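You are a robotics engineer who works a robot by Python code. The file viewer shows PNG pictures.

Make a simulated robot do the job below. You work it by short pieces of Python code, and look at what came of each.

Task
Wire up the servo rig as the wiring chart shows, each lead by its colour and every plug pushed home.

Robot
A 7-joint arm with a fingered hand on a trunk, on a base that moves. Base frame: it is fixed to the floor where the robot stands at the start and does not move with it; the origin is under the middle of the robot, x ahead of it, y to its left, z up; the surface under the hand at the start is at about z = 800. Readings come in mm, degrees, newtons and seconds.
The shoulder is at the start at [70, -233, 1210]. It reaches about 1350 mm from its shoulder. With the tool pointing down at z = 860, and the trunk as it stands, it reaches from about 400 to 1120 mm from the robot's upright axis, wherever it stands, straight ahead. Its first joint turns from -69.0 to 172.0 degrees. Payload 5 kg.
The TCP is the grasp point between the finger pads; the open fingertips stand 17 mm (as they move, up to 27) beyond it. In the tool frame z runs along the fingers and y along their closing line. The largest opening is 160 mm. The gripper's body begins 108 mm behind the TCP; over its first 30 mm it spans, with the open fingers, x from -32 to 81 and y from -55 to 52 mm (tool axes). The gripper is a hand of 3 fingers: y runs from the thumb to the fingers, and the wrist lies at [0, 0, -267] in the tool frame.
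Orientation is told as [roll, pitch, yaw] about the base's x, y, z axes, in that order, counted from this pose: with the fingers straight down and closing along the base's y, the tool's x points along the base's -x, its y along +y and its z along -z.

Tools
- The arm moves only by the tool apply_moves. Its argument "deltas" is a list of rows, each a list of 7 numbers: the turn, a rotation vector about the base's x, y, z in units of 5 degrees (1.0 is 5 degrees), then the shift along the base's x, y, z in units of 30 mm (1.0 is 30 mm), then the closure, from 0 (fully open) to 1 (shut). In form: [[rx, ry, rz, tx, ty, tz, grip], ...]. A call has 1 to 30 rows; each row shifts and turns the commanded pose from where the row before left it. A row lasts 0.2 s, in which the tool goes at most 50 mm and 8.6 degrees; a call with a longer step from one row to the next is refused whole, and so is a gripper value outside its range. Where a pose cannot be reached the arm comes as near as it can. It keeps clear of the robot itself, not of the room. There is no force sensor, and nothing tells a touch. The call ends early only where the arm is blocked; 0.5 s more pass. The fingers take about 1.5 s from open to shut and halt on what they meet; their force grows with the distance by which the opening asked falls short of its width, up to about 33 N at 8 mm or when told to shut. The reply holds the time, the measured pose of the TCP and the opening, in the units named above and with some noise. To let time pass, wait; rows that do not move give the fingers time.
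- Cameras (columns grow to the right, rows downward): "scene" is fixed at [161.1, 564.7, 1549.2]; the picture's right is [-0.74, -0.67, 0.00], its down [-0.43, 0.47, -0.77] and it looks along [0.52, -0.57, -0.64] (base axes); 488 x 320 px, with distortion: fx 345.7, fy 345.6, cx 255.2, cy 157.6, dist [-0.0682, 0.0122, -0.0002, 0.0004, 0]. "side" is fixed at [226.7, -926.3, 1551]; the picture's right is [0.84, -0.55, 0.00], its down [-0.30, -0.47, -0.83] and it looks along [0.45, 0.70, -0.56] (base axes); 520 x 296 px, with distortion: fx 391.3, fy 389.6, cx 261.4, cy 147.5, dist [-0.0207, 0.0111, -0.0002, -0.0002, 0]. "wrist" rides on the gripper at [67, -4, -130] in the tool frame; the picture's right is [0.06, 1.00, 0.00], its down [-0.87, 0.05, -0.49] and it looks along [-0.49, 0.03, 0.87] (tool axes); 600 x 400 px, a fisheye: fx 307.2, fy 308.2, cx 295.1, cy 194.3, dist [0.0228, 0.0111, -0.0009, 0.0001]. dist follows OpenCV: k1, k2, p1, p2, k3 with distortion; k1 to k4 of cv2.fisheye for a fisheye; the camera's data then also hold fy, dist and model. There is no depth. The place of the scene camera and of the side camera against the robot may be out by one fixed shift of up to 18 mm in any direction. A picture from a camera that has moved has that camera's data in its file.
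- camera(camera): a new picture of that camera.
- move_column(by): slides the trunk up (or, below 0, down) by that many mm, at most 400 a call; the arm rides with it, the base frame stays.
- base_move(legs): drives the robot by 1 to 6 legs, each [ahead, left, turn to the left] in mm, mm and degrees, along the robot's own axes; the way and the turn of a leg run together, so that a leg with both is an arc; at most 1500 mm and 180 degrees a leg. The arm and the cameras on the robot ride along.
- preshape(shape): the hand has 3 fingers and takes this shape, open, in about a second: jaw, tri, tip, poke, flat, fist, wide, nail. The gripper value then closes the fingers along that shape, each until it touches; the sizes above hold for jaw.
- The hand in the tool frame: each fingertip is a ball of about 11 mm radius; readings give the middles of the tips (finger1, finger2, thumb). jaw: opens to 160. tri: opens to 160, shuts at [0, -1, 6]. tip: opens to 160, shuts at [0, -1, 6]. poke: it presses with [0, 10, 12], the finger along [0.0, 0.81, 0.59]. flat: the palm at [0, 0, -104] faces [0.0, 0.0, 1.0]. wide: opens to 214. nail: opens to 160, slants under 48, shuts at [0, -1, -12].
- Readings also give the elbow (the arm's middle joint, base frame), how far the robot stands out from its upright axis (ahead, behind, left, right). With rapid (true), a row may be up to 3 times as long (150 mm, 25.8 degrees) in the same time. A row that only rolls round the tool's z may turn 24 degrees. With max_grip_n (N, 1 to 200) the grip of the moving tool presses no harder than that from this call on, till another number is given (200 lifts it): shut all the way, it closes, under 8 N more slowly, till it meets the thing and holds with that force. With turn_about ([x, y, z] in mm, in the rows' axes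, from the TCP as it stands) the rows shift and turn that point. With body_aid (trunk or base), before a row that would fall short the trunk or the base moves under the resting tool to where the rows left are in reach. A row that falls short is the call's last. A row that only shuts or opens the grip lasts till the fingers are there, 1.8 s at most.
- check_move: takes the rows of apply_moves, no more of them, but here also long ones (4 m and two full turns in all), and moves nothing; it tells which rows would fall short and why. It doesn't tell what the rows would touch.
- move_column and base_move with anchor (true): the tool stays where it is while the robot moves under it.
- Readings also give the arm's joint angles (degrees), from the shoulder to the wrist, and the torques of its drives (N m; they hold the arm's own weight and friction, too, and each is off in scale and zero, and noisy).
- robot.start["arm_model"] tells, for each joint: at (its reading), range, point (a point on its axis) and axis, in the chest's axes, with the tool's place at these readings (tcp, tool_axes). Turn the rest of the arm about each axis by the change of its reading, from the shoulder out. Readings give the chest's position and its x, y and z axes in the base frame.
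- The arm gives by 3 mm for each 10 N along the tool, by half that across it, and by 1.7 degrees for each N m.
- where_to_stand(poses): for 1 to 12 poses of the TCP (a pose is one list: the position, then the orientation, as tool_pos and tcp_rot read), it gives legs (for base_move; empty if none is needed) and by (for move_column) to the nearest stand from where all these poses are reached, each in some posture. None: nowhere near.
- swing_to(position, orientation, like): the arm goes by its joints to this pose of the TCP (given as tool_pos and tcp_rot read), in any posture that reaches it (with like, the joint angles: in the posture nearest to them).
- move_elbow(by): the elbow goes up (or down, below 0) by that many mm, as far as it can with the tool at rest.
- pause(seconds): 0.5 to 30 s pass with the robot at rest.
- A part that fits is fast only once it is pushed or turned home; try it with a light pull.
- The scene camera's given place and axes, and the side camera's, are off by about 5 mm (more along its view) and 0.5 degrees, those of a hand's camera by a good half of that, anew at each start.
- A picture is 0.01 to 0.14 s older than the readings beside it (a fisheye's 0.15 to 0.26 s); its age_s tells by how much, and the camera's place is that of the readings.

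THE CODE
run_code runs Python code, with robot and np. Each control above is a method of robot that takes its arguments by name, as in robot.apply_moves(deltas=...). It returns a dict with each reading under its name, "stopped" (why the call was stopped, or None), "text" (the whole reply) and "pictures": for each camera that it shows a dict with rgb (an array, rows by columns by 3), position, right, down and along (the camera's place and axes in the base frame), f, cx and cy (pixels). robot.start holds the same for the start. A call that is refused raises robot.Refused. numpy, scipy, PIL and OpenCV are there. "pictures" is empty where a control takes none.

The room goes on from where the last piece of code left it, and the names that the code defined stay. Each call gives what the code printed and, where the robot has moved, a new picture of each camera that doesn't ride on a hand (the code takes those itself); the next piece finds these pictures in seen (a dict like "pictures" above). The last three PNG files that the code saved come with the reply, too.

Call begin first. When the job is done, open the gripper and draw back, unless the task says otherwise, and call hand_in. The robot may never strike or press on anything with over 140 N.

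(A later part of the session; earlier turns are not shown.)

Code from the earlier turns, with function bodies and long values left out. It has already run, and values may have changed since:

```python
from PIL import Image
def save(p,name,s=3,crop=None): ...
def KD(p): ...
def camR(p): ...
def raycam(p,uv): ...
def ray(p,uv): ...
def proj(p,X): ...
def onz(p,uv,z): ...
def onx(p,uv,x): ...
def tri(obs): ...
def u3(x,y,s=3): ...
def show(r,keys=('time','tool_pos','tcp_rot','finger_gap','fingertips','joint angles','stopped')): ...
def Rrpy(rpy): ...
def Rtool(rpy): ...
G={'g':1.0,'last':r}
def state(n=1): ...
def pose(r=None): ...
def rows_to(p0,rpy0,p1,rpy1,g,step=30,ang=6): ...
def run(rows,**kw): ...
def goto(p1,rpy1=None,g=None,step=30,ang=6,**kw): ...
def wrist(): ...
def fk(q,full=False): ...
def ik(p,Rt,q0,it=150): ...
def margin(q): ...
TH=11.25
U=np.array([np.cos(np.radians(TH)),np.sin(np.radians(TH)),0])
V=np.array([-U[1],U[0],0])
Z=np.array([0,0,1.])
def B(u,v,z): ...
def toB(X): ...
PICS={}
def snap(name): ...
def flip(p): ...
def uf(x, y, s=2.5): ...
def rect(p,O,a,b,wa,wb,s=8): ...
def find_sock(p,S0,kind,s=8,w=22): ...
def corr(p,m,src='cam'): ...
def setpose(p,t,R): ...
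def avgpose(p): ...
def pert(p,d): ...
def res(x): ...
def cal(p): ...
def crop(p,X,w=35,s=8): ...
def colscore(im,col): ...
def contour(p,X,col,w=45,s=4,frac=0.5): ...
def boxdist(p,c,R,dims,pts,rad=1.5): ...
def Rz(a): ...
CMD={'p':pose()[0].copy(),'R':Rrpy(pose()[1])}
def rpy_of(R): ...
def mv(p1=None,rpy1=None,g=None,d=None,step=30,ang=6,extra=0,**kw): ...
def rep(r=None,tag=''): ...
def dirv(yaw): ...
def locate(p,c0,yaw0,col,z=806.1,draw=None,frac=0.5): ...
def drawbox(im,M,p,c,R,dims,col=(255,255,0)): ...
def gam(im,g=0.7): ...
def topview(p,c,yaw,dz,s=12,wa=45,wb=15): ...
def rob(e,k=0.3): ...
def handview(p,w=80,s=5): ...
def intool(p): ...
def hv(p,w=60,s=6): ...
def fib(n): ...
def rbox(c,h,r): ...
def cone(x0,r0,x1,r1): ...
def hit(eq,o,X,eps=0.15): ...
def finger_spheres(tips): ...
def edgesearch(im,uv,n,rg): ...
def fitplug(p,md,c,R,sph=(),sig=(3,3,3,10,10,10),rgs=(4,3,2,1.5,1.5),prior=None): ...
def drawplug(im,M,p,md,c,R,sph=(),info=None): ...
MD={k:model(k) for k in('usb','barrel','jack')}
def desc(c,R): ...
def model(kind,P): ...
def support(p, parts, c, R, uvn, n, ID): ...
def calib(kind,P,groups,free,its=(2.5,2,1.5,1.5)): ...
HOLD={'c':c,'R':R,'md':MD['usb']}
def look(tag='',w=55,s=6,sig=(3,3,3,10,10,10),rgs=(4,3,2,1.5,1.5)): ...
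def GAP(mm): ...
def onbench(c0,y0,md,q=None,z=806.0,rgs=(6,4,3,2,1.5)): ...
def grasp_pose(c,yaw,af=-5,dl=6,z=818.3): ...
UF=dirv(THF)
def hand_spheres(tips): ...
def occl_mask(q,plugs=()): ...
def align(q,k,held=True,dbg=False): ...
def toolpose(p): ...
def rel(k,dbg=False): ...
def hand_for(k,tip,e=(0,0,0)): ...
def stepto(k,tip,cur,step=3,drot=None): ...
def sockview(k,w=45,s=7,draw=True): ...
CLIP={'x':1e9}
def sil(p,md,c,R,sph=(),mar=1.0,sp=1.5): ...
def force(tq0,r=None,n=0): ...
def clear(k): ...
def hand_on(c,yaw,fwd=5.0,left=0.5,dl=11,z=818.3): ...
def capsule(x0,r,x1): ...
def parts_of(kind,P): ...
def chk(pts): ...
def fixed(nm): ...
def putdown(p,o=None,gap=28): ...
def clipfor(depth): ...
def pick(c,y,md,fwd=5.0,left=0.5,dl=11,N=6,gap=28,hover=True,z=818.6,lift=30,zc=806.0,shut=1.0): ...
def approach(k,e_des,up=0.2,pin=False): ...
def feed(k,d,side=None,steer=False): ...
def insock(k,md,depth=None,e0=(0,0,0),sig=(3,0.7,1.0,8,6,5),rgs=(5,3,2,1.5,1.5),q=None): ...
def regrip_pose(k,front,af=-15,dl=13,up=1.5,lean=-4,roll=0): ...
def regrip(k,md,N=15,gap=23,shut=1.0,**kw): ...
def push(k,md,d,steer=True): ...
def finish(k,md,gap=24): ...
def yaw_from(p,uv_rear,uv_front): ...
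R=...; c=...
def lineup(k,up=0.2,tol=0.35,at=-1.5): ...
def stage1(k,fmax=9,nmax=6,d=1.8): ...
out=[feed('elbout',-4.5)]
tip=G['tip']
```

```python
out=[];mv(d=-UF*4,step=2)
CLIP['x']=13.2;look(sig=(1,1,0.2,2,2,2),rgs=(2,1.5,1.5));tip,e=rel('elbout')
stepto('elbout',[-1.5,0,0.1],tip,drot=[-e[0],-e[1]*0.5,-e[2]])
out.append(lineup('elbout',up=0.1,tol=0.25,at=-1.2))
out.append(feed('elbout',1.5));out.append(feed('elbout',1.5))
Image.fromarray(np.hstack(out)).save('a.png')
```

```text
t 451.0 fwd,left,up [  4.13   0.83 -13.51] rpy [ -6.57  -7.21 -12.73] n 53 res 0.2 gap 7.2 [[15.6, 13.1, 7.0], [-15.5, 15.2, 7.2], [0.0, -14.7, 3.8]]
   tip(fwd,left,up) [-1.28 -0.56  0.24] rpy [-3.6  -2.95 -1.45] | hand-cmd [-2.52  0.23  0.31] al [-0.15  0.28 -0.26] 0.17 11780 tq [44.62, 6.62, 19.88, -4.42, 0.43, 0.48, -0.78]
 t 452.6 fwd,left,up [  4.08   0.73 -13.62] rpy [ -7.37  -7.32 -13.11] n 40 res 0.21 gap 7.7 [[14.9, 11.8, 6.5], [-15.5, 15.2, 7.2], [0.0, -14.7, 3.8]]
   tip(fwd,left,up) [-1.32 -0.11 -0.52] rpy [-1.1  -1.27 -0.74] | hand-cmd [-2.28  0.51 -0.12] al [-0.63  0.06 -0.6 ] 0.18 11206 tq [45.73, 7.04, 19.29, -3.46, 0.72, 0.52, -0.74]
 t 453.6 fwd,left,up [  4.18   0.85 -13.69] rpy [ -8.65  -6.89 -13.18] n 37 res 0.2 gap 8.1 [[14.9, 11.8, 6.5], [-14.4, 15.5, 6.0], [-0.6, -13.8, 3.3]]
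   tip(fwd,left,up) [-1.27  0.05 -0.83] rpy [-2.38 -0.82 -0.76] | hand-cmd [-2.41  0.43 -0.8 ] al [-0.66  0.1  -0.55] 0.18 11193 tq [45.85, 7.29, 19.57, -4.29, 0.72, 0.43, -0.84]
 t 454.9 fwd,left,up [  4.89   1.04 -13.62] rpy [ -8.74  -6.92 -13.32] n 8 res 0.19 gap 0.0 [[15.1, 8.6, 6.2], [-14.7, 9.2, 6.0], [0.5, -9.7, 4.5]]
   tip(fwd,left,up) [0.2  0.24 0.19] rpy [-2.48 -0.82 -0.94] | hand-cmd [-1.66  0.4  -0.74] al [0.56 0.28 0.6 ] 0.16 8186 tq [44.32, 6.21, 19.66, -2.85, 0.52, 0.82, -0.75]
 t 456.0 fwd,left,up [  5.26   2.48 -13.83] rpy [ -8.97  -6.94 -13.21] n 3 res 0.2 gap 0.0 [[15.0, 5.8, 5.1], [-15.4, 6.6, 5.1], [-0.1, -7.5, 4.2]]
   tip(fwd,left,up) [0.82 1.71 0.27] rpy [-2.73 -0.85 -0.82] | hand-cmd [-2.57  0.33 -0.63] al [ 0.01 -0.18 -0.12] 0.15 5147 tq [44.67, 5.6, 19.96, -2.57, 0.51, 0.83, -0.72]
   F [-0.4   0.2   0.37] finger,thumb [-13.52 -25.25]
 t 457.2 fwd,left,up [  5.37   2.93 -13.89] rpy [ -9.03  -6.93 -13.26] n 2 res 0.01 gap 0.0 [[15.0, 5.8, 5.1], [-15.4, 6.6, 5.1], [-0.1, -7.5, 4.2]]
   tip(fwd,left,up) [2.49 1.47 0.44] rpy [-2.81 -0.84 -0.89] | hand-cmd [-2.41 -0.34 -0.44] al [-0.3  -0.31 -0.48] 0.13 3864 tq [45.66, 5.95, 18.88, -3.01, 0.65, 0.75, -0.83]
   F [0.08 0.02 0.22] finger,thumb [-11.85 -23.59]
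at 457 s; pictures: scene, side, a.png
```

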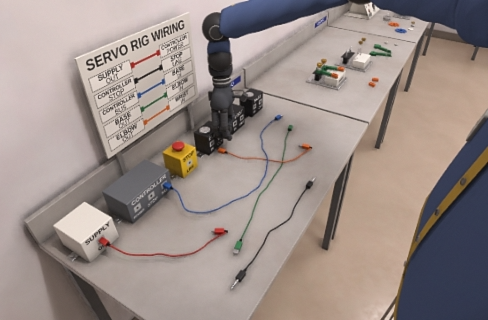

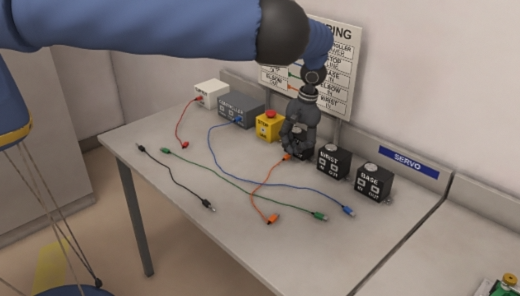

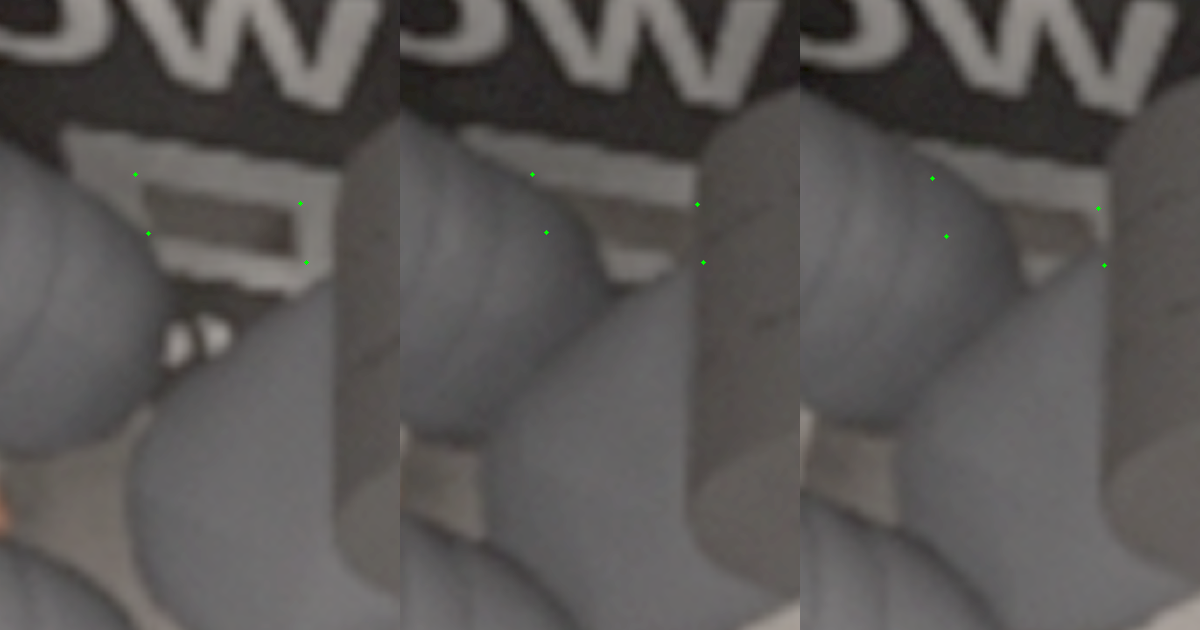

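```python
mv(d=-UF*25+Z*10,g=GAP(60));mv(B(790,-290,900),[0,0,TH],GAP(100));q=snap('o3');save(flip(q),'a.png',2)
mv(B(680,-330,920),[0,0,TH],GAP(100));q=snap('o4');save(flip(q),'b.png',2)
```

```text
at 462 s; pictures: scene, side, a.png, b.png
```

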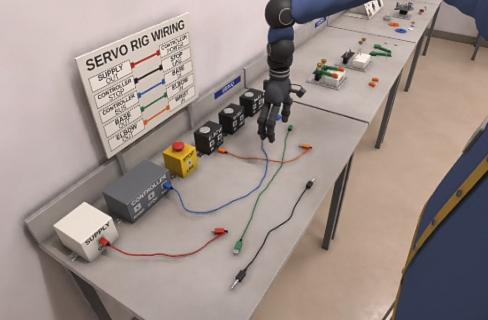

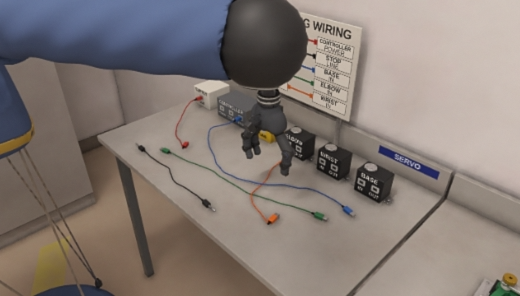

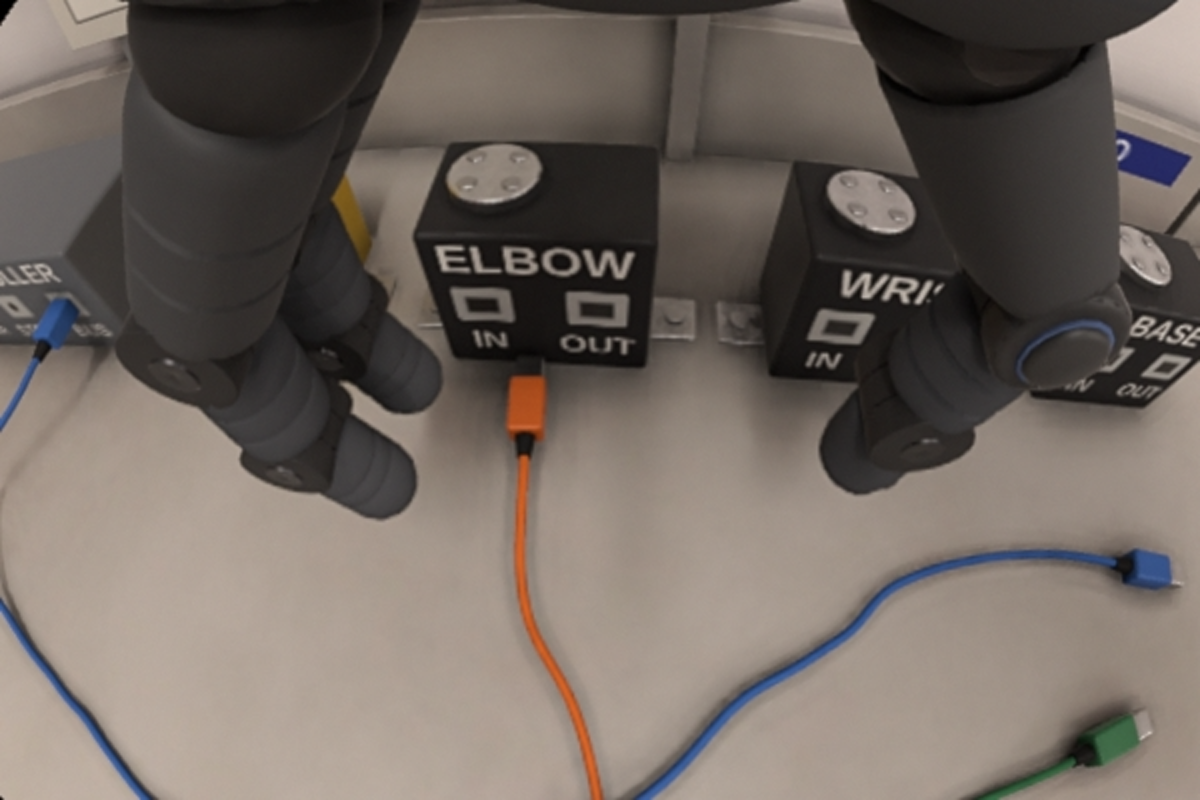

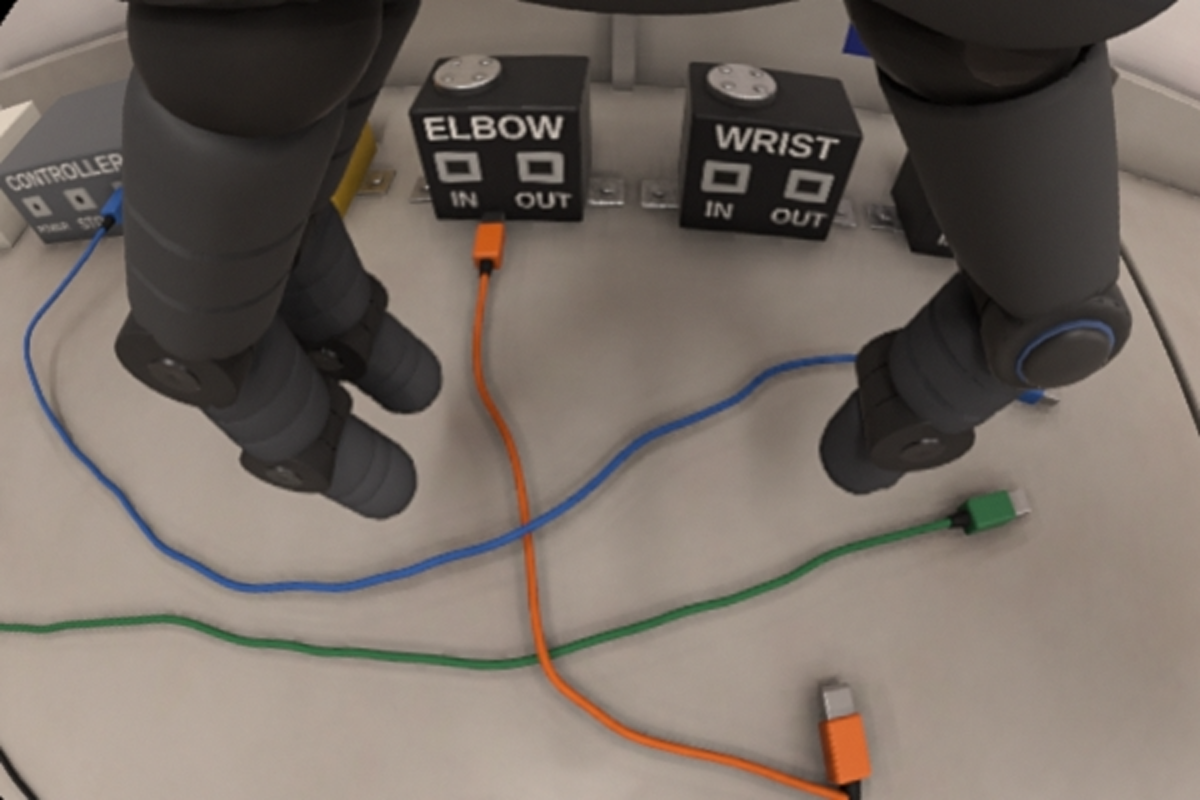

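```python
p=cal(PICS['o3']);c0=onz(p,[uf(527,405,2)],808)[0];y0=yaw_from(p,uf(523,455,2),uf(529,378,2));print(toB(c0),y0)
gp,go=hand_on(c0,y0,13,-1,9)
mv(gp+[0,0,80]-U*20,go,GAP(27));mv(gp+[0,0,25]-U*8,go);CLIP['x']=13.2
c,y,im=onbench(c0,y0,MD['usb']);out=[im]
q=G['q'];p=cal(q)
for roll in (0,90):
    cc,R,info=fitplug(p,MD['usb'],np.r_[c[:2],806 if roll==0 else 807.1],Rz(y)@Rrpy([roll,0,0]),sig=(8,8,0.15,0.5,0.5,20),rgs=(3,2,1.5));print(roll,toB(cc),info['res'],info['n'])
Image.fromarray(np.hstack(out)).save('a.png');save(gam(flip(q)[60:300,150:480]),'b.png',3)
```

```text
[ 845.48 -249.67  808.  ] 14.777547367522235
bench plug [ 845.4  -250.91  805.94] [ 0.65  0.06 15.17] n 117 res 0.18
0 [ 845.4  -250.91  805.93] 0.18165521160626813 117
90 [ 841.24 -251.31  811.87] 0.2759558487409931 114
at 465 s; pictures: scene, side, a.png, b.png
```

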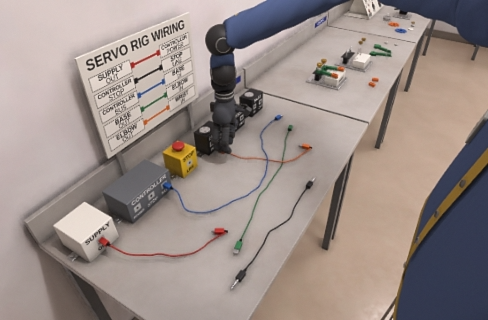

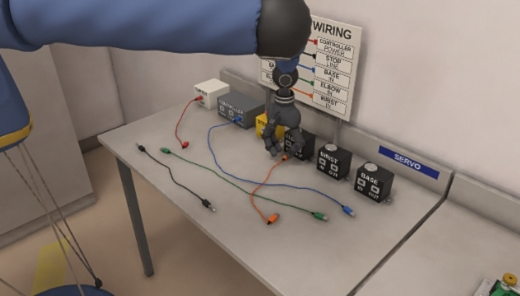

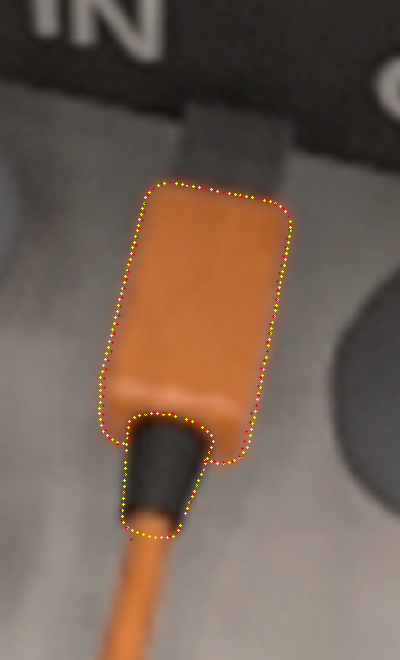

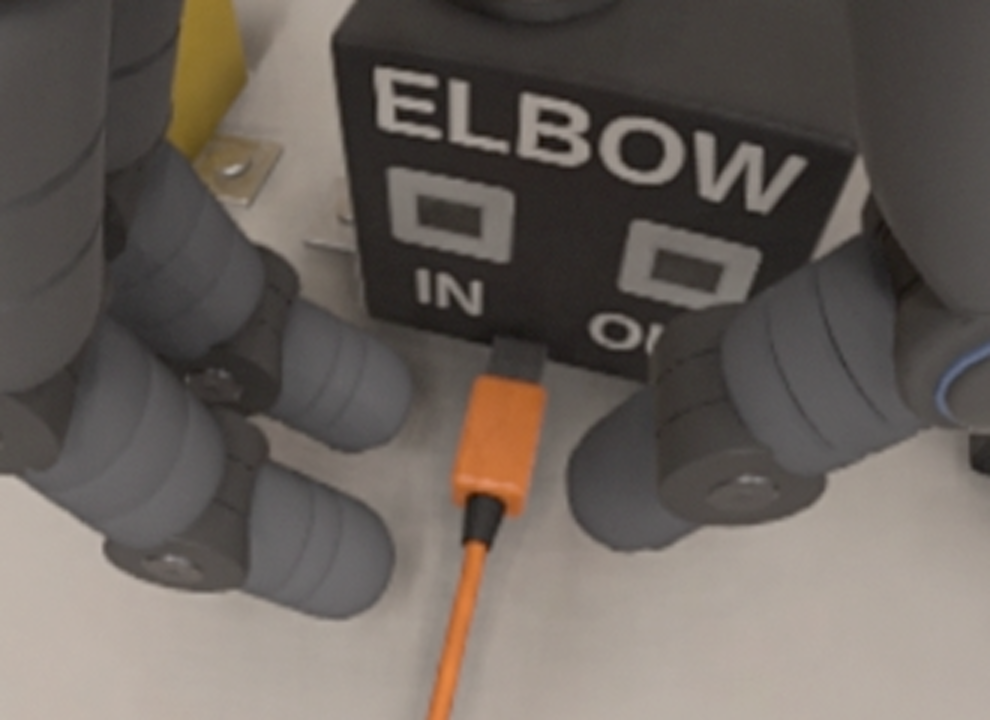

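```python
out=pick(c,y,MD['usb'],fwd=12,left=-1,dl=9,hover=False,lift=0,N=5,z=818.0,shut=GAP(8),gap=26)
mv(d=-U*40-V*20+Z*1.5,step=4);mv(g=GAP(28))
q=snap('t');t,Rt=toolpose(cal(q));c,y,im=onbench(t+Rt@HOLD['c'],rpy_of(Rt@HOLD['R'])[2],MD['usb'],q);out.append(im)
mv(d=[0,0,90]-U*20)
r=robot.preshape(shape='nail');G['last']=r;G['g']=0;r=mv(g=GAP(27));show(r)
G['shape']='nail'
_fs,_hs=finger_spheres,hand_spheres
def finger_spheres(tips):
    if G['shape']!='nail': return _fs(tips)
    out=[]
    for i,t in enumerate(np.array(tips)):
        j=t+(np.array([0,26,-7]) if i<2 else np.array([0,-24,-6]))
        for a in np.linspace(0,1,5): out.append((t+(j-t)*a,(10.7 if i<2 else 11.7)+1.0*a))
    return out
def hand_spheres(tips):
    if G['shape']!='nail': return _hs(tips)
    out=[]
    for i,t in enumerate(np.array(tips)):
        if i<2: ch=[t,t+[0,27,-7],t+[0,51,-43],np.array([t[0],40,-110])];rr=[11,15,18,18]
        else: ch=[t,t+[0,-24,-6],t+[0,-48,-42],np.array([0,-40,-110.])];rr=[12,17,21,18]
        for j in range(3):
            for a in np.linspace(0,1,8): out.append((ch[j]*(1-a)+ch[j+1]*a,rr[j]*(1-a)+rr[j+1]*a))
    return out
gp,go=hand_on(c,y,4.5,0,9,801)
mv(gp+[0,0,20],go,step=15);c,y,im=onbench(c,y,MD['usb']);out.append(im)
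for h in (6,3,1.5,0,-1.5):
    r=mv(gp+[0,0,h],go,step=5);q=snap('t');t,Rt=toolpose(cal(q));print(h,toB(t),G['last']['joint torques'],q['tips'].tolist())
Image.fromarray(np.hstack(out)).save('a.png');save(gam(flip(q)[100:300,170:450]),'b.png',4)
```

```text
bench plug [ 845.27 -250.82  805.92] [ 0.76  0.3  15.2 ] n 148 res 0.19
bench plug [ 845.88 -250.01  805.94] [ 0.8   0.09 15.06] n 161 res 0.2
bench plug [ 844.57 -249.93  805.94] [ 0.64 -0.04 15.02] n 170 res 0.23
before closing fwd,left,up [ 11.39  -2.35 -12.62] rpy [ 0.05  0.13 -9.19] z 818.5
closed t 471.2 fwd,left,up [ 12.49  -1.18 -12.59] rpy [ 3.58  0.1  -8.93] n 92 res 0.22 gap 11.3 [[14.7, 15.1, 5.2], [-14.9, 15.8, 6.0], [0.7, -16.1, 4.3]]
bench plug [ 806.86 -269.33  805.95] [ 0.73 -0.33 13.53] n 169 res 0.18
{'time': 480.4, 'tool_pos': [813.7, -116.3, 908.2], 'tcp_rot': [-0.2, -0.1, 24.2], 'finger_gap': 28.5, 'fingertips': [[15.6, 24.3, -12.7], [-15.2, 23.6, -10.9], [-0.2, -25.6, -13.3]], 'joint angles': [91.3, 53.7, -108.8, 100.2, -72.4, -3.0, 33.0], 'stopped': None}
bench plug [ 806.08 -269.1   805.98] [ 0.73  0.06 13.31] n 172 res 0.21
6 [ 800.37 -270.48  806.06] [41.74, 6.42, 19.57, -2.71, 0.69, 0.59, -0.69] [[15.6, 24.3, -12.7], [-15.2, 23.6, -10.9], [-0.2, -25.6, -13.3]]
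3 [ 801.69 -270.78  803.4 ] [41.94, 5.78, 18.63, -1.61, 0.64, 0.58, -0.77] [[15.6, 24.3, -12.7], [-15.2, 23.6, -10.9], [-0.2, -25.6, -13.3]]
1.5 [ 800.85 -269.7   802.34] [41.37, 6.34, 19.63, -3.26, 0.76, 0.54, -0.93] [[15.6, 24.3, -12.7], [-15.2, 23.6, -10.9], [-0.2, -25.6, -13.3]]
0 [ 800.86 -270.96  801.09] [41.86, 6.36, 19.53, -2.54, 0.82, 0.67, -0.8] [[15.6, 24.3, -12.7], [-15.2, 23.6, -10.9], [-0.2, -25.6, -13.3]]
-1.5 [ 802.39 -271.04  799.43] [42.06, 5.34, 19.52, -2.21, 0.71, 0.45, -0.82] [[15.6, 24.3, -12.7], [-15.2, 23.6, -10.9], [-0.2, -25.6, -13.3]]
at 488 s; pictures: scene, side, a.png, b.png
```

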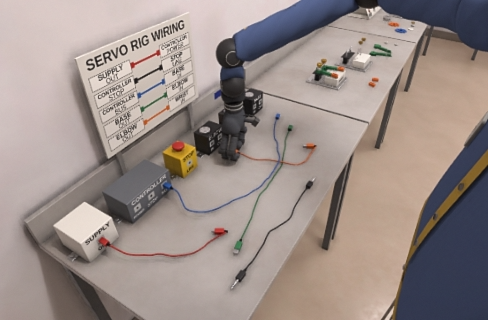

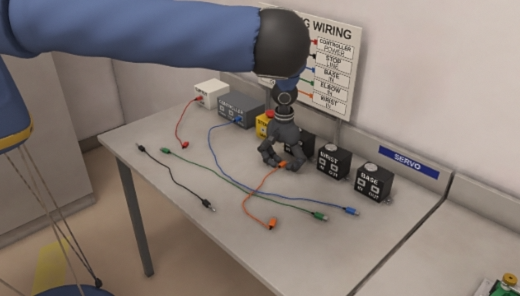

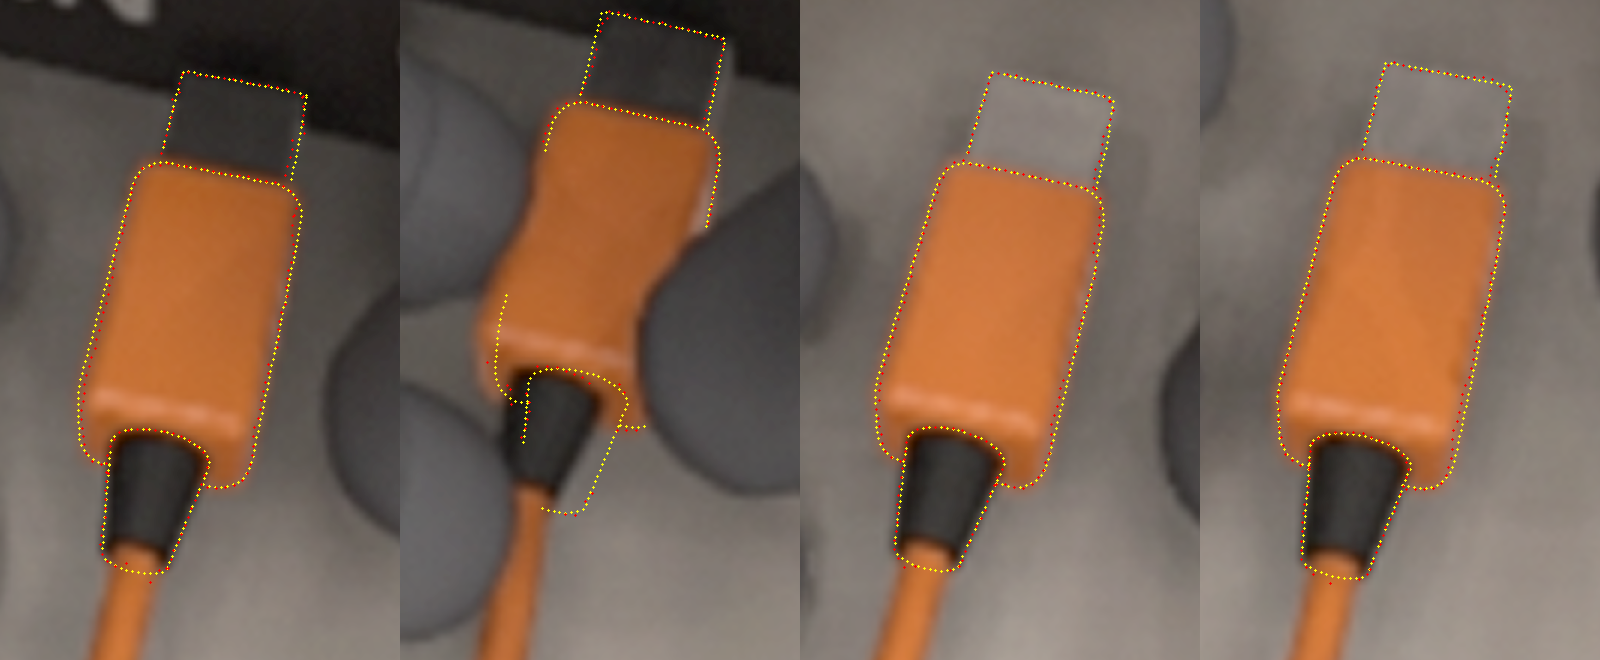

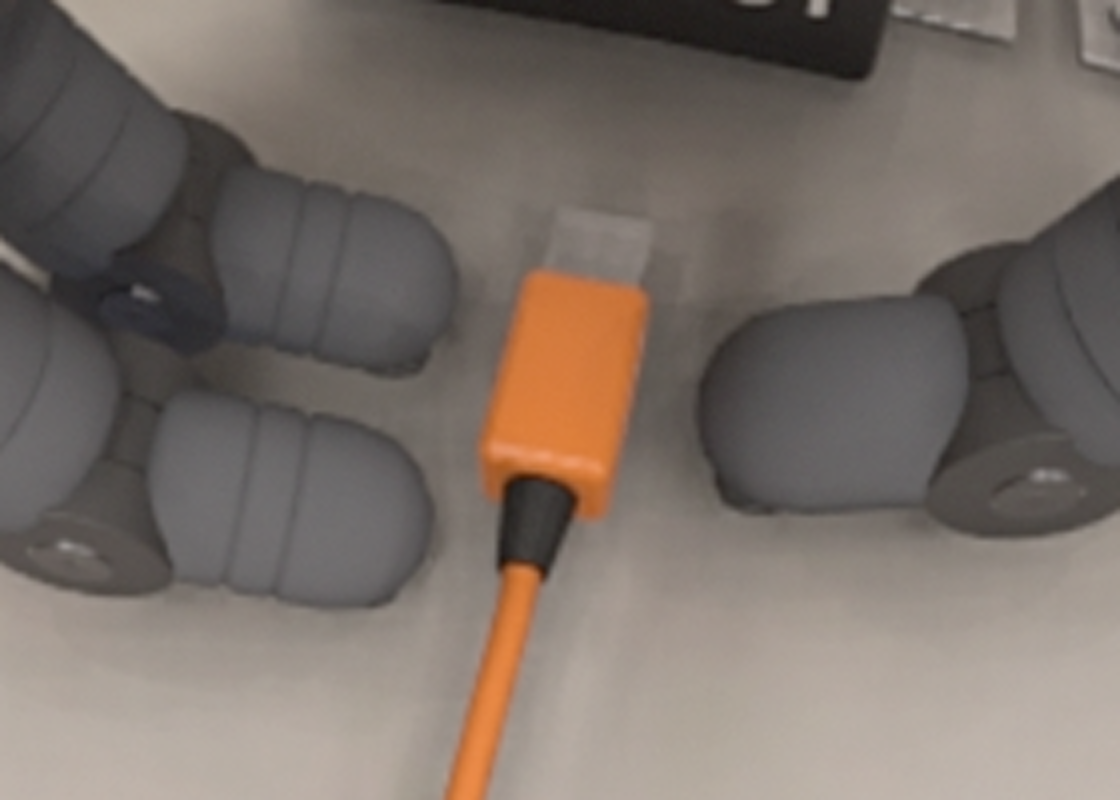

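```python
tq0=np.array([41.8,6.0,19.5,-2.5,0.75,0.57,-0.8])
for h in (-2.5,-3.5,-4.5,-5.5):
    r=mv(gp+[0,0,h],go,step=5);q=snap('t');t,Rt=toolpose(cal(q));F=force(tq0);print(h,toB(t),F,G['last']['joint torques'],q['tips'].tolist())
    if F[2]<-2.5: break
c,y,im=onbench(c,y,MD['usb']);out=[im];t,Rt=toolpose(cal(G['q']))
HOLD.update(c=Rt.T@(c-t),R=Rt.T@Rz(y),md=MD['usb']);print('before closing',*desc(HOLD['c'],HOLD['R']),'z',t[2].round(1))
def hv(p,w=60,s=6): return crop(intool(p),HOLD['c']*[1,0,1]+[-2,0,0],w,s)
mv(g=1.0,max_grip_n=6);robot.pause(seconds=1);out.append(look('closed',sig=(3,3,1,4,4,10)))
mv(d=[0,0,8],step=4);out.append(look('up',sig=(2,2,0.7,8,8,8)));mv(d=[0,0,12],step=6);robot.pause(seconds=2);out.append(look('lifted',sig=(2,2,0.7,8,8,8)))
Image.fromarray(np.hstack(out)).save('a.png')
```

```text
-2.5 [ 801.7  -270.03  798.54] [-0.82 -0.36 -3.23] [39.46, 6.25, 17.22, -2.49, 0.44, 0.66, -0.75] [[15.6, 24.3, -12.7], [-14.8, 24.0, -12.3], [-0.2, -25.6, -13.3]]
bench plug [ 805.91 -269.16  805.97] [ 0.89 -0.19 13.43] n 191 res 0.22
before closing fwd,left,up [4.39 0.19 7.47] rpy [-0.    0.21 -8.84] z 798.5
closed t 492.0 fwd,left,up [ 4.65 -1.22  8.21] rpy [ 0.12 -0.14 -8.2 ] n 115 res 0.18 gap 10.3 [[14.5, 14.3, -12.2], [-14.8, 13.8, -11.9], [-0.8, -18.1, -14.4]]
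up t 493.4 fwd,left,up [ 4.37 -1.3   8.45] rpy [-0.6  -0.13 -8.4 ] n 115 res 0.14 gap 10.0 [[14.5, 14.3, -12.2], [-14.8, 13.8, -11.9], [-0.8, -18.1, -14.4]]
lifted t 496.5 fwd,left,up [ 4.37 -1.25  8.49] rpy [-0.15 -0.27 -8.25] n 115 res 0.13 gap 10.0 [[14.5, 14.3, -12.2], [-14.8, 13.8, -11.9], [-0.8, -18.1, -14.4]]
at 497 s; pictures: scene, side, a.png
```

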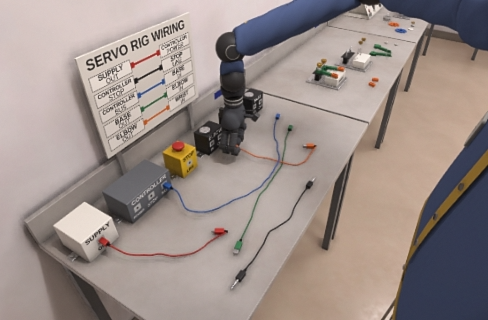

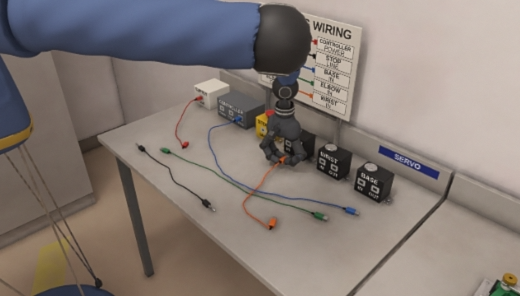

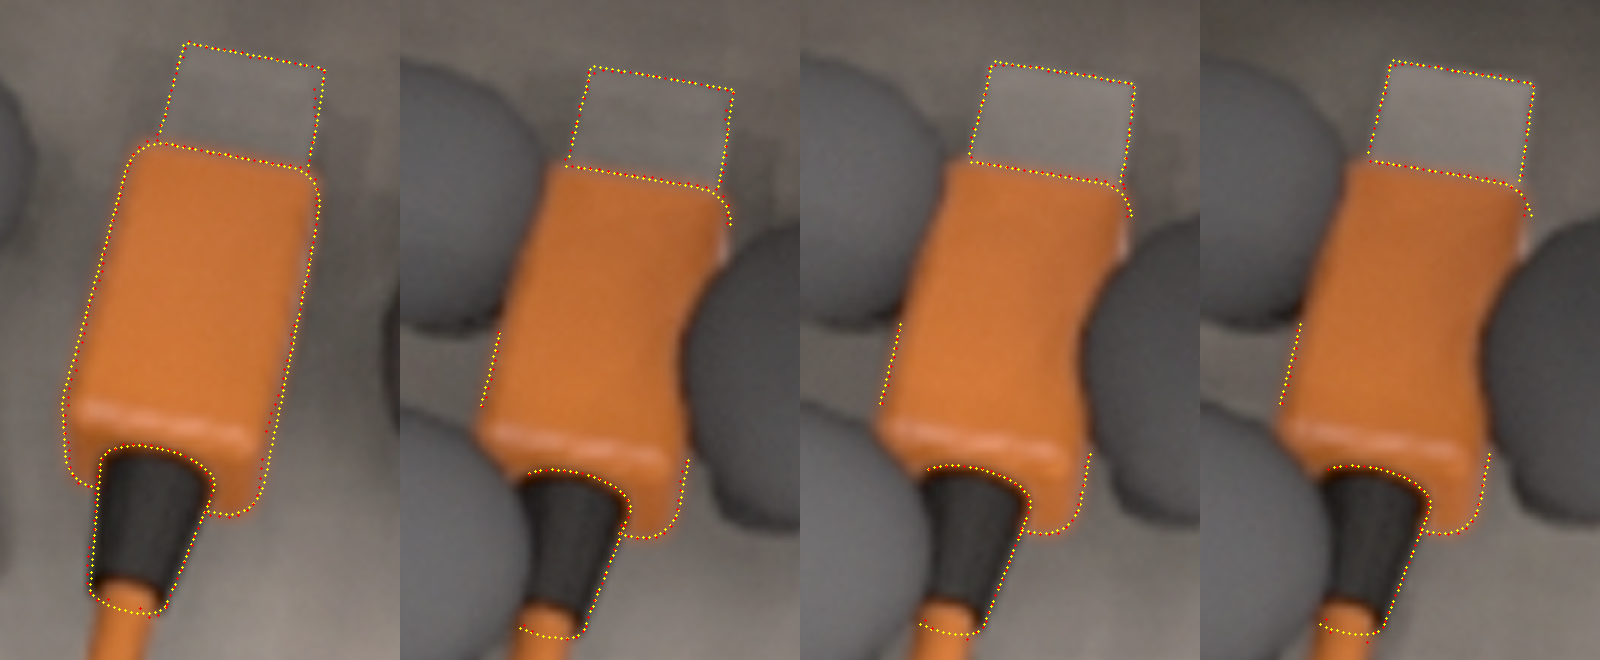

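```python
ZT={'jaw':817.9,'nail':798.2}
def putdown(p,o=None,gap=28):
    z=ZT[G['shape']]
    mv(np.r_[p[:2],z+10],o,step=10);mv(np.r_[p[:2],z+1.3],o,step=3);mv(g=GAP(gap))
    q=snap('t');t,Rt=toolpose(cal(q));cw=t+Rt@HOLD['c'];yw=rpy_of(Rt@HOLD['R'])[2]
    c,y,im=onbench(cw,yw,HOLD['md'],q);mv(d=[0,0,4]);return c,y,im
c,y,im=putdown(CMD['p'])
out=pick(c,y,MD['usb'],fwd=12.5,left=-2.5,dl=12,hover=False,lift=20,N=10,z=ZT['nail'],shut=GAP(7.5))
robot.pause(seconds=3);out.append(look('later',sig=(2,2,0.7,8,8,8)))
Image.fromarray(np.hstack(out)).save('a.png')
```

```text
bench plug [ 806.55 -269.41  806.04] [ 0.62 -0.44 12.75] n 191 res 0.22
bench plug [ 806.98 -270.33  805.96] [ 0.89 -0.12 12.85] n 187 res 0.22
bench plug [ 805.43 -269.8   806.  ] [ 0.67 -0.17 12.94] n 180 res 0.21
bench plug [ 806.2  -269.98  806.07] [ 0.58 -0.73 12.83] n 185 res 0.2
before closing fwd,left,up [13.01 -2.48  6.33] rpy [  0.23   0.22 -12.14] z 799.7
closed t 505.9 fwd,left,up [13.22 -2.94  6.75] rpy [ -0.1   -0.22 -13.21] n 123 res 0.18 gap 7.0 [[15.2, 12.4, -12.3], [-15.0, 12.6, -10.9], [-0.6, -17.7, -12.9]]
lifted t 508.8 fwd,left,up [12.48 -2.97  6.97] rpy [ -1.51   1.21 -12.74] n 129 res 0.16 gap 6.8 [[15.7, 13.2, -11.0], [-14.8, 14.5, -11.0], [-0.6, -17.7, -12.9]]
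later t 512.3 fwd,left,up [12.48 -2.97  6.99] rpy [ -1.49   1.21 -12.75] n 129 res 0.17 gap 6.8 [[15.7, 13.2, -11.0], [-14.8, 14.5, -11.0], [-0.6, -17.7, -12.9]]
at 512 s; pictures: scene, side, a.png
```

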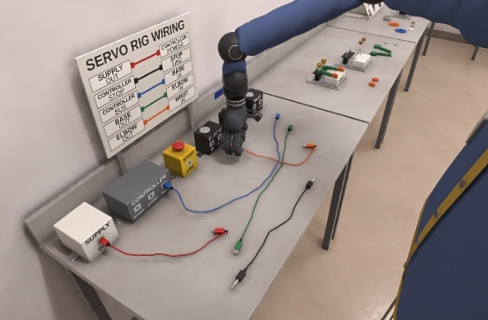

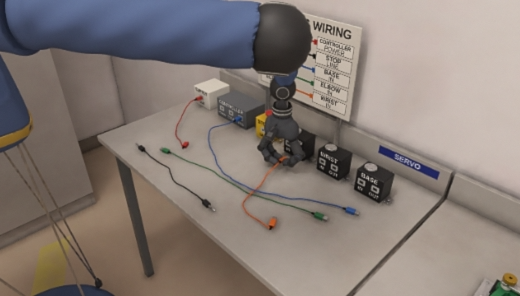

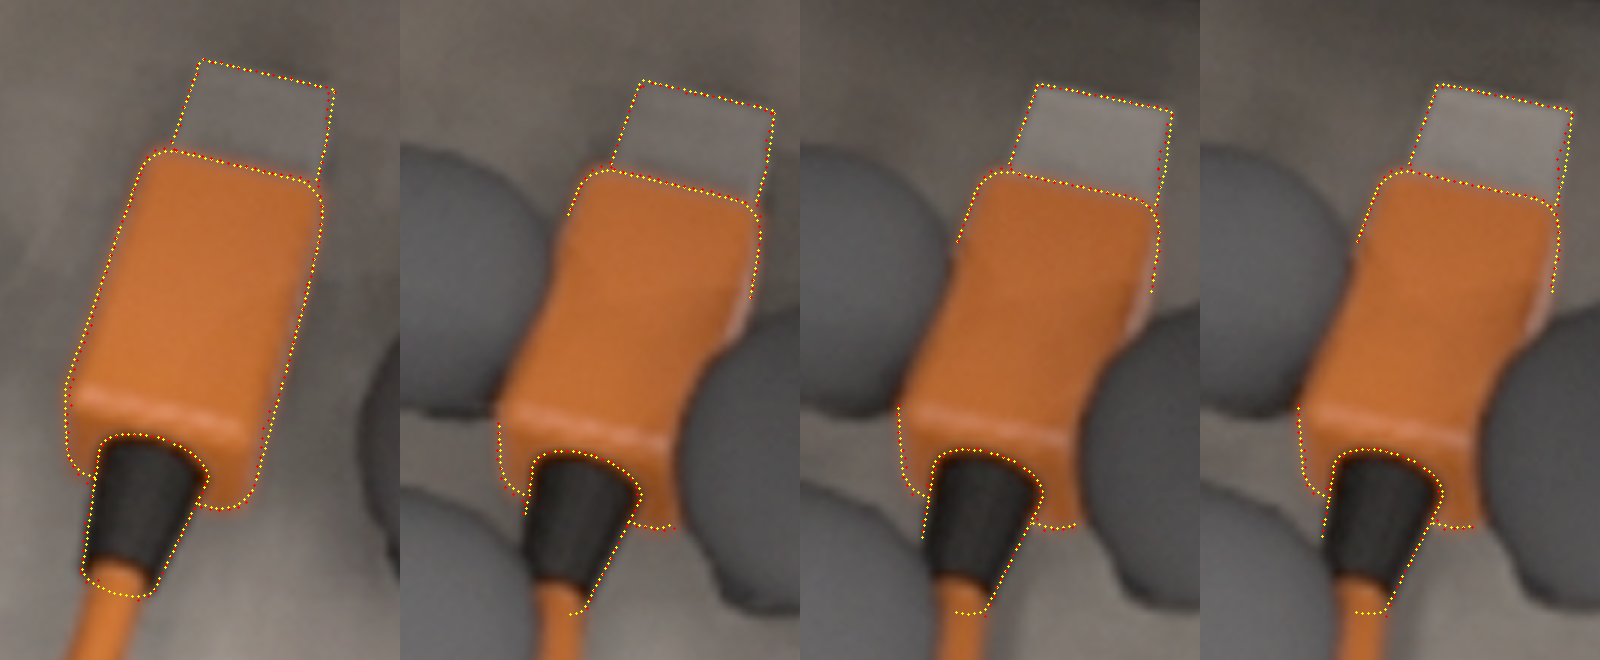

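```python
def guard():
    if HOLD.get('gap0') and G['last']['finger_gap']<HOLD['gap0']-2.5: raise RuntimeError('grip is loosening: gap %s'%G['last']['finger_gap'])
HOLD['gap0']=6.8
out=approach('elbout',[0,0,0],up=0.0)
out=out[:1]+[lineup('elbout',up=0.0,tol=0.25,at=-1.5)];guard()
def probe(k,n=4,d=1.0,fmax=2.5):
    out=[]
    for i in range(n):
        out.append(feed(k,d));guard()
        if G['F'][0]>fmax: break
    return out
out+=probe('elbout')[-2:]
Image.fromarray(np.hstack(out)).save('a.png')
```

```text
t 514.2 fwd,left,up [12.54 -2.99  6.94] rpy [ -1.59   1.08 -12.78] n 129 res 0.15 gap 6.8 [[15.7, 13.2, -11.0], [-14.8, 14.5, -11.0], [-0.6, -17.7, -12.9]]
hand [ 820.44 -277.63  834.32] [ 1.31 -1.41 23.87]
 t 516.0 fwd,left,up [12.66 -3.02  6.94] rpy [ -1.55   0.59 -12.86] n 94 res 0.12 gap 6.8 [[15.7, 13.2, -11.0], [-14.8, 14.5, -11.0], [-0.6, -17.7, -12.9]]
   tip(fwd,left,up) [-14.49  -0.82   0.13] rpy [-0.08 -0.8   0.02] | hand-cmd [-0.57 -0.87 -0.28] al [-0.1  -0.3  -0.31] 0.16 38361 tq [41.51, 6.5, 19.88, -1.94, 0.93, 0.6, -0.75]
 t 517.9 fwd,left,up [12.53 -3.12  7.07] rpy [ -2.3    0.55 -13.31] n 94 res 0.19 gap 6.8 [[15.7, 13.2, -11.0], [-14.8, 14.5, -11.0], [-0.6, -17.7, -12.9]]
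   tip(fwd,left,up) [-6.02  0.09  0.48] rpy [-1.05 -0.24 -0.36] | hand-cmd [-1.5  -0.55  0.13] al [-1.05 -0.19 -0.62] 0.17 29952 tq [42.63, 4.69, 20.04, -2.87, 0.98, 0.53, -0.88]
 t 519.0 fwd,left,up [12.48 -3.    7.1 ] rpy [ -1.8    0.81 -12.96] n 95 res 0.18 gap 6.8 [[15.7, 13.2, -11.0], [-14.8, 14.5, -11.0], [-0.6, -17.7, -12.9]]
   tip(fwd,left,up) [-2.92 -0.41 -1.15] rpy [-0.56 -0.03 -0.02] | hand-cmd [-2.34 -1.19 -0.97] al [ 0.44 -0.17 -0.25] 0.17 29717 tq [43.06, 5.49, 20.49, -3.48, 0.82, 0.46, -0.8]
 t 520.5 fwd,left,up [12.56 -3.01  7.03] rpy [ -1.66   0.75 -12.92] n 94 res 0.19 gap 6.8 [[15.7, 13.2, -11.0], [-14.8, 14.5, -11.0], [-0.6, -17.7, -12.9]]
   tip(fwd,left,up) [-2.76 -0.4  -1.22] rpy [-0.43 -0.09  0.01] | hand-cmd [-2.27 -1.21 -0.99] al [ 0.51 -0.18 -0.27] 0.17 29716 tq [42.76, 6.67, 20.08, -3.52, 0.74, 0.55, -0.72]
 t 521.6 fwd,left,up [12.54 -2.98  7.01] rpy [ -1.77   0.85 -12.83] n 95 res 0.12 gap 6.8 [[15.7, 13.2, -11.0], [-14.8, 14.5, -11.0], [-0.6, -17.7, -12.9]]
   tip(fwd,left,up) [-0.69  0.17  0.6 ] rpy [-0.51 -0.02  0.1 ] | hand-cmd [-1.43 -1.1  -0.35] al [-0.47 -0.8  -0.05] 0.16 25923 tq [43.26, 5.57, 19.79, -2.59, 0.87, 0.44, -0.78]
 t 522.6 fwd,left,up [12.56 -3.07  7.01] rpy [ -3.09   0.71 -13.11] n 92 res 0.16 gap 6.7 [[15.7, 13.2, -11.0], [-14.8, 14.5, -11.0], [-0.6, -17.7, -12.9]]
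   tip(fwd,left,up) [-1.55  0.32 -0.16] rpy [-1.89 -0.16 -0.15] | hand-cmd [-1.51 -0.6  -0.58] al [ 0.24 -0.25  0.24] 0.17 27997 tq [43.89, 5.62, 20.5, -3.55, 0.85, 0.57, -0.75]
 t 523.5 fwd,left,up [12.61 -3.01  6.96] rpy [ -2.38   0.81 -12.88] n 94 res 0.15 gap 6.7 [[15.7, 13.2, -11.0], [-14.8, 14.5, -11.0], [-0.6, -17.7, -12.9]]
   tip(fwd,left,up) [-1.92 -0.07 -0.06] rpy [-1.08 -0.02  0.02] | hand-cmd [-1.97 -0.79 -0.52] al [-0.63  0.29  0.38] 0.16 27449 tq [43.71, 6.3, 19.62, -2.83, 0.75, 0.62, -0.75]
 t 524.5 fwd,left,up [12.64 -2.99  6.92] rpy [ -2.07   0.76 -12.86] n 94 res 0.13 gap 6.7 [[15.7, 13.2, -11.0], [-14.8, 14.5, -11.0], [-0.6, -17.7, -12.9]]
   tip(fwd,left,up) [-1.41 -0.11  0.14] rpy [-0.78 -0.07  0.04] | hand-cmd [-2.48 -0.87 -0.31] al [-0.64  0.3   0.39] 0.16 26826 tq [43.66, 6.42, 19.69, -2.47, 0.83, 0.63, -0.79]
   F [-0.35  0.35  0.71] finger,thumb [-27.48 -34.16]
 t 525.7 fwd,left,up [12.65 -2.98  6.97] rpy [ -2.07  -0.91 -12.39] n 94 res 0.11 gap 6.7 [[15.7, 13.2, -11.0], [-14.8, 14.5, -11.0], [-0.6, -17.7, -12.9]]
   tip(fwd,left,up) [0.23 0.27 0.44] rpy [-0.82 -1.79  0.45] | hand-cmd [-1.83 -0.66 -0.79] al [-0.27  0.3   0.24] 0.16 25714 tq [44.12, 6.22, 20.01, -2.66, 1.11, 0.38, -0.87]
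   F [0.79 0.17 0.44] finger,thumb [-25.82 -32.52]
 t 526.6 fwd,left,up [12.52 -2.92  6.96] rpy [ -1.91  -0.28 -12.34] n 93 res 0.09 gap 6.7 [[15.7, 13.2, -11.0], [-14.8, 14.5, -11.0], [-0.6, -17.7, -12.9]]
   tip(fwd,left,up) [0.42 0.26 0.42] rpy [-0.66 -1.16  0.51] | hand-cmd [-2.52 -0.73 -0.53] al [-0.25  0.28  0.19] 0.16 25267 tq [43.43, 5.47, 20.49, -3.23, 1.12, 0.27, -0.74]
   F [ 1.1  -0.02 -0.07] finger,thumb [-25.51 -32.21]
 t 527.6 fwd,left,up [12.38 -2.9   6.91] rpy [ -2.27   0.26 -12.36] n 94 res 0.13 gap 6.7 [[15.7, 13.2, -11.0], [-14.8, 14.5, -11.0], [-0.6, -17.7, -12.9]]
   tip(fwd,left,up) [1.14 0.23 0.48] rpy [-1.03 -0.62  0.55] | hand-cmd [-2.65 -0.78 -0.19] al [-0.65  0.13 -0.12] 0.15 23752 tq [44.57, 5.33, 20.61, -3.0, 1.21, 0.34, -0.85]
   F [1.1  0.29 0.98] finger,thumb [-24.66 -31.33]
at 528 s; pictures: scene, side, a.png
```

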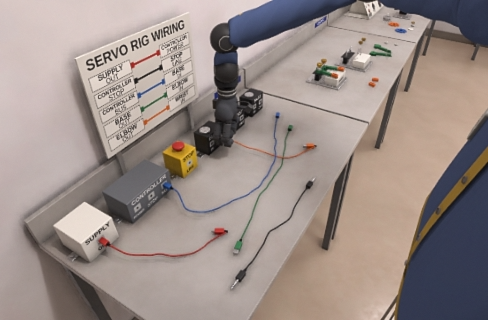

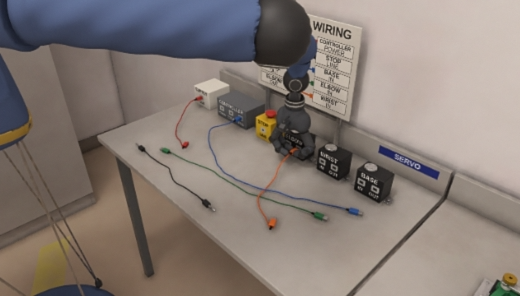

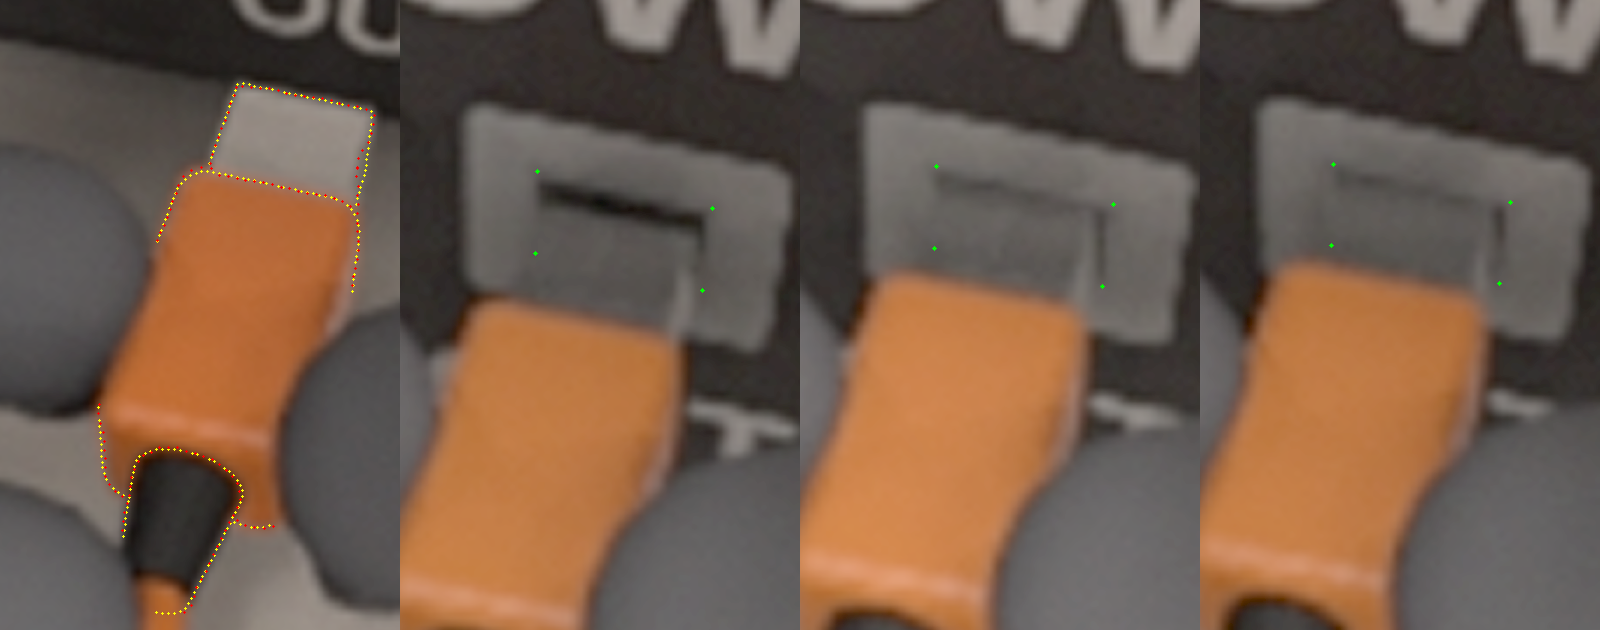

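```python
def drive(k,md,fmax=16,n=12,d=2.0,stop_slip=2.0):
    out=[];im=insock(k,md,G['depth'],G['e']);c0=HOLD['c'].copy();home=0
    for i in range(n):
        out.append(push(k,md,d));slip=np.linalg.norm(HOLD['c']-c0)
        if G['front']>-0.35: home+=1
        if G['F'][0]>fmax or slip>stop_slip or home>=3: print('stop: slip %.1f home %d'%(slip,home));break
    return out[-4:]
G['depth']=G['tip'][0]
out=drive('elbout',MD['usb']);Image.fromarray(np.hstack(out)).save('a.png')
```

```text
in elbout depth 1.51 front -9.64 [0.19 0.08] rpy [-1.18 -0.92  0.32] n 93 res 0.11 h-c [-2.65 -0.75 -0.18] gap 6.7 F [1.5 0.2 0.1] tips [[-24.7, 17.4, 4.7], [-31.3, -17.2, 5.7]]
in elbout depth 2.46 front -8.69 [0.03 0.04] rpy [-2.3  -0.33  0.96] n 92 res 0.12 h-c [-3.17 -1.33 -0.06] gap 6.7 F [3.6 0.5 0.6] tips [[-23.2, 17.0, 5.0], [-29.8, -17.6, 6.1]]
in elbout depth 3.88 front -7.26 [0.08 0.08] rpy [-1.33 -1.81  0.07] n 85 res 0.14 h-c [-2.14 -0.62 -0.94] gap 6.4 F [3.4 0.9 0.3] tips [[-19.9, 16.6, 4.0], [-26.8, -16.6, 5.3]]
stop: slip 2.2 home 0
at 530 s; pictures: scene, side, a.png
```

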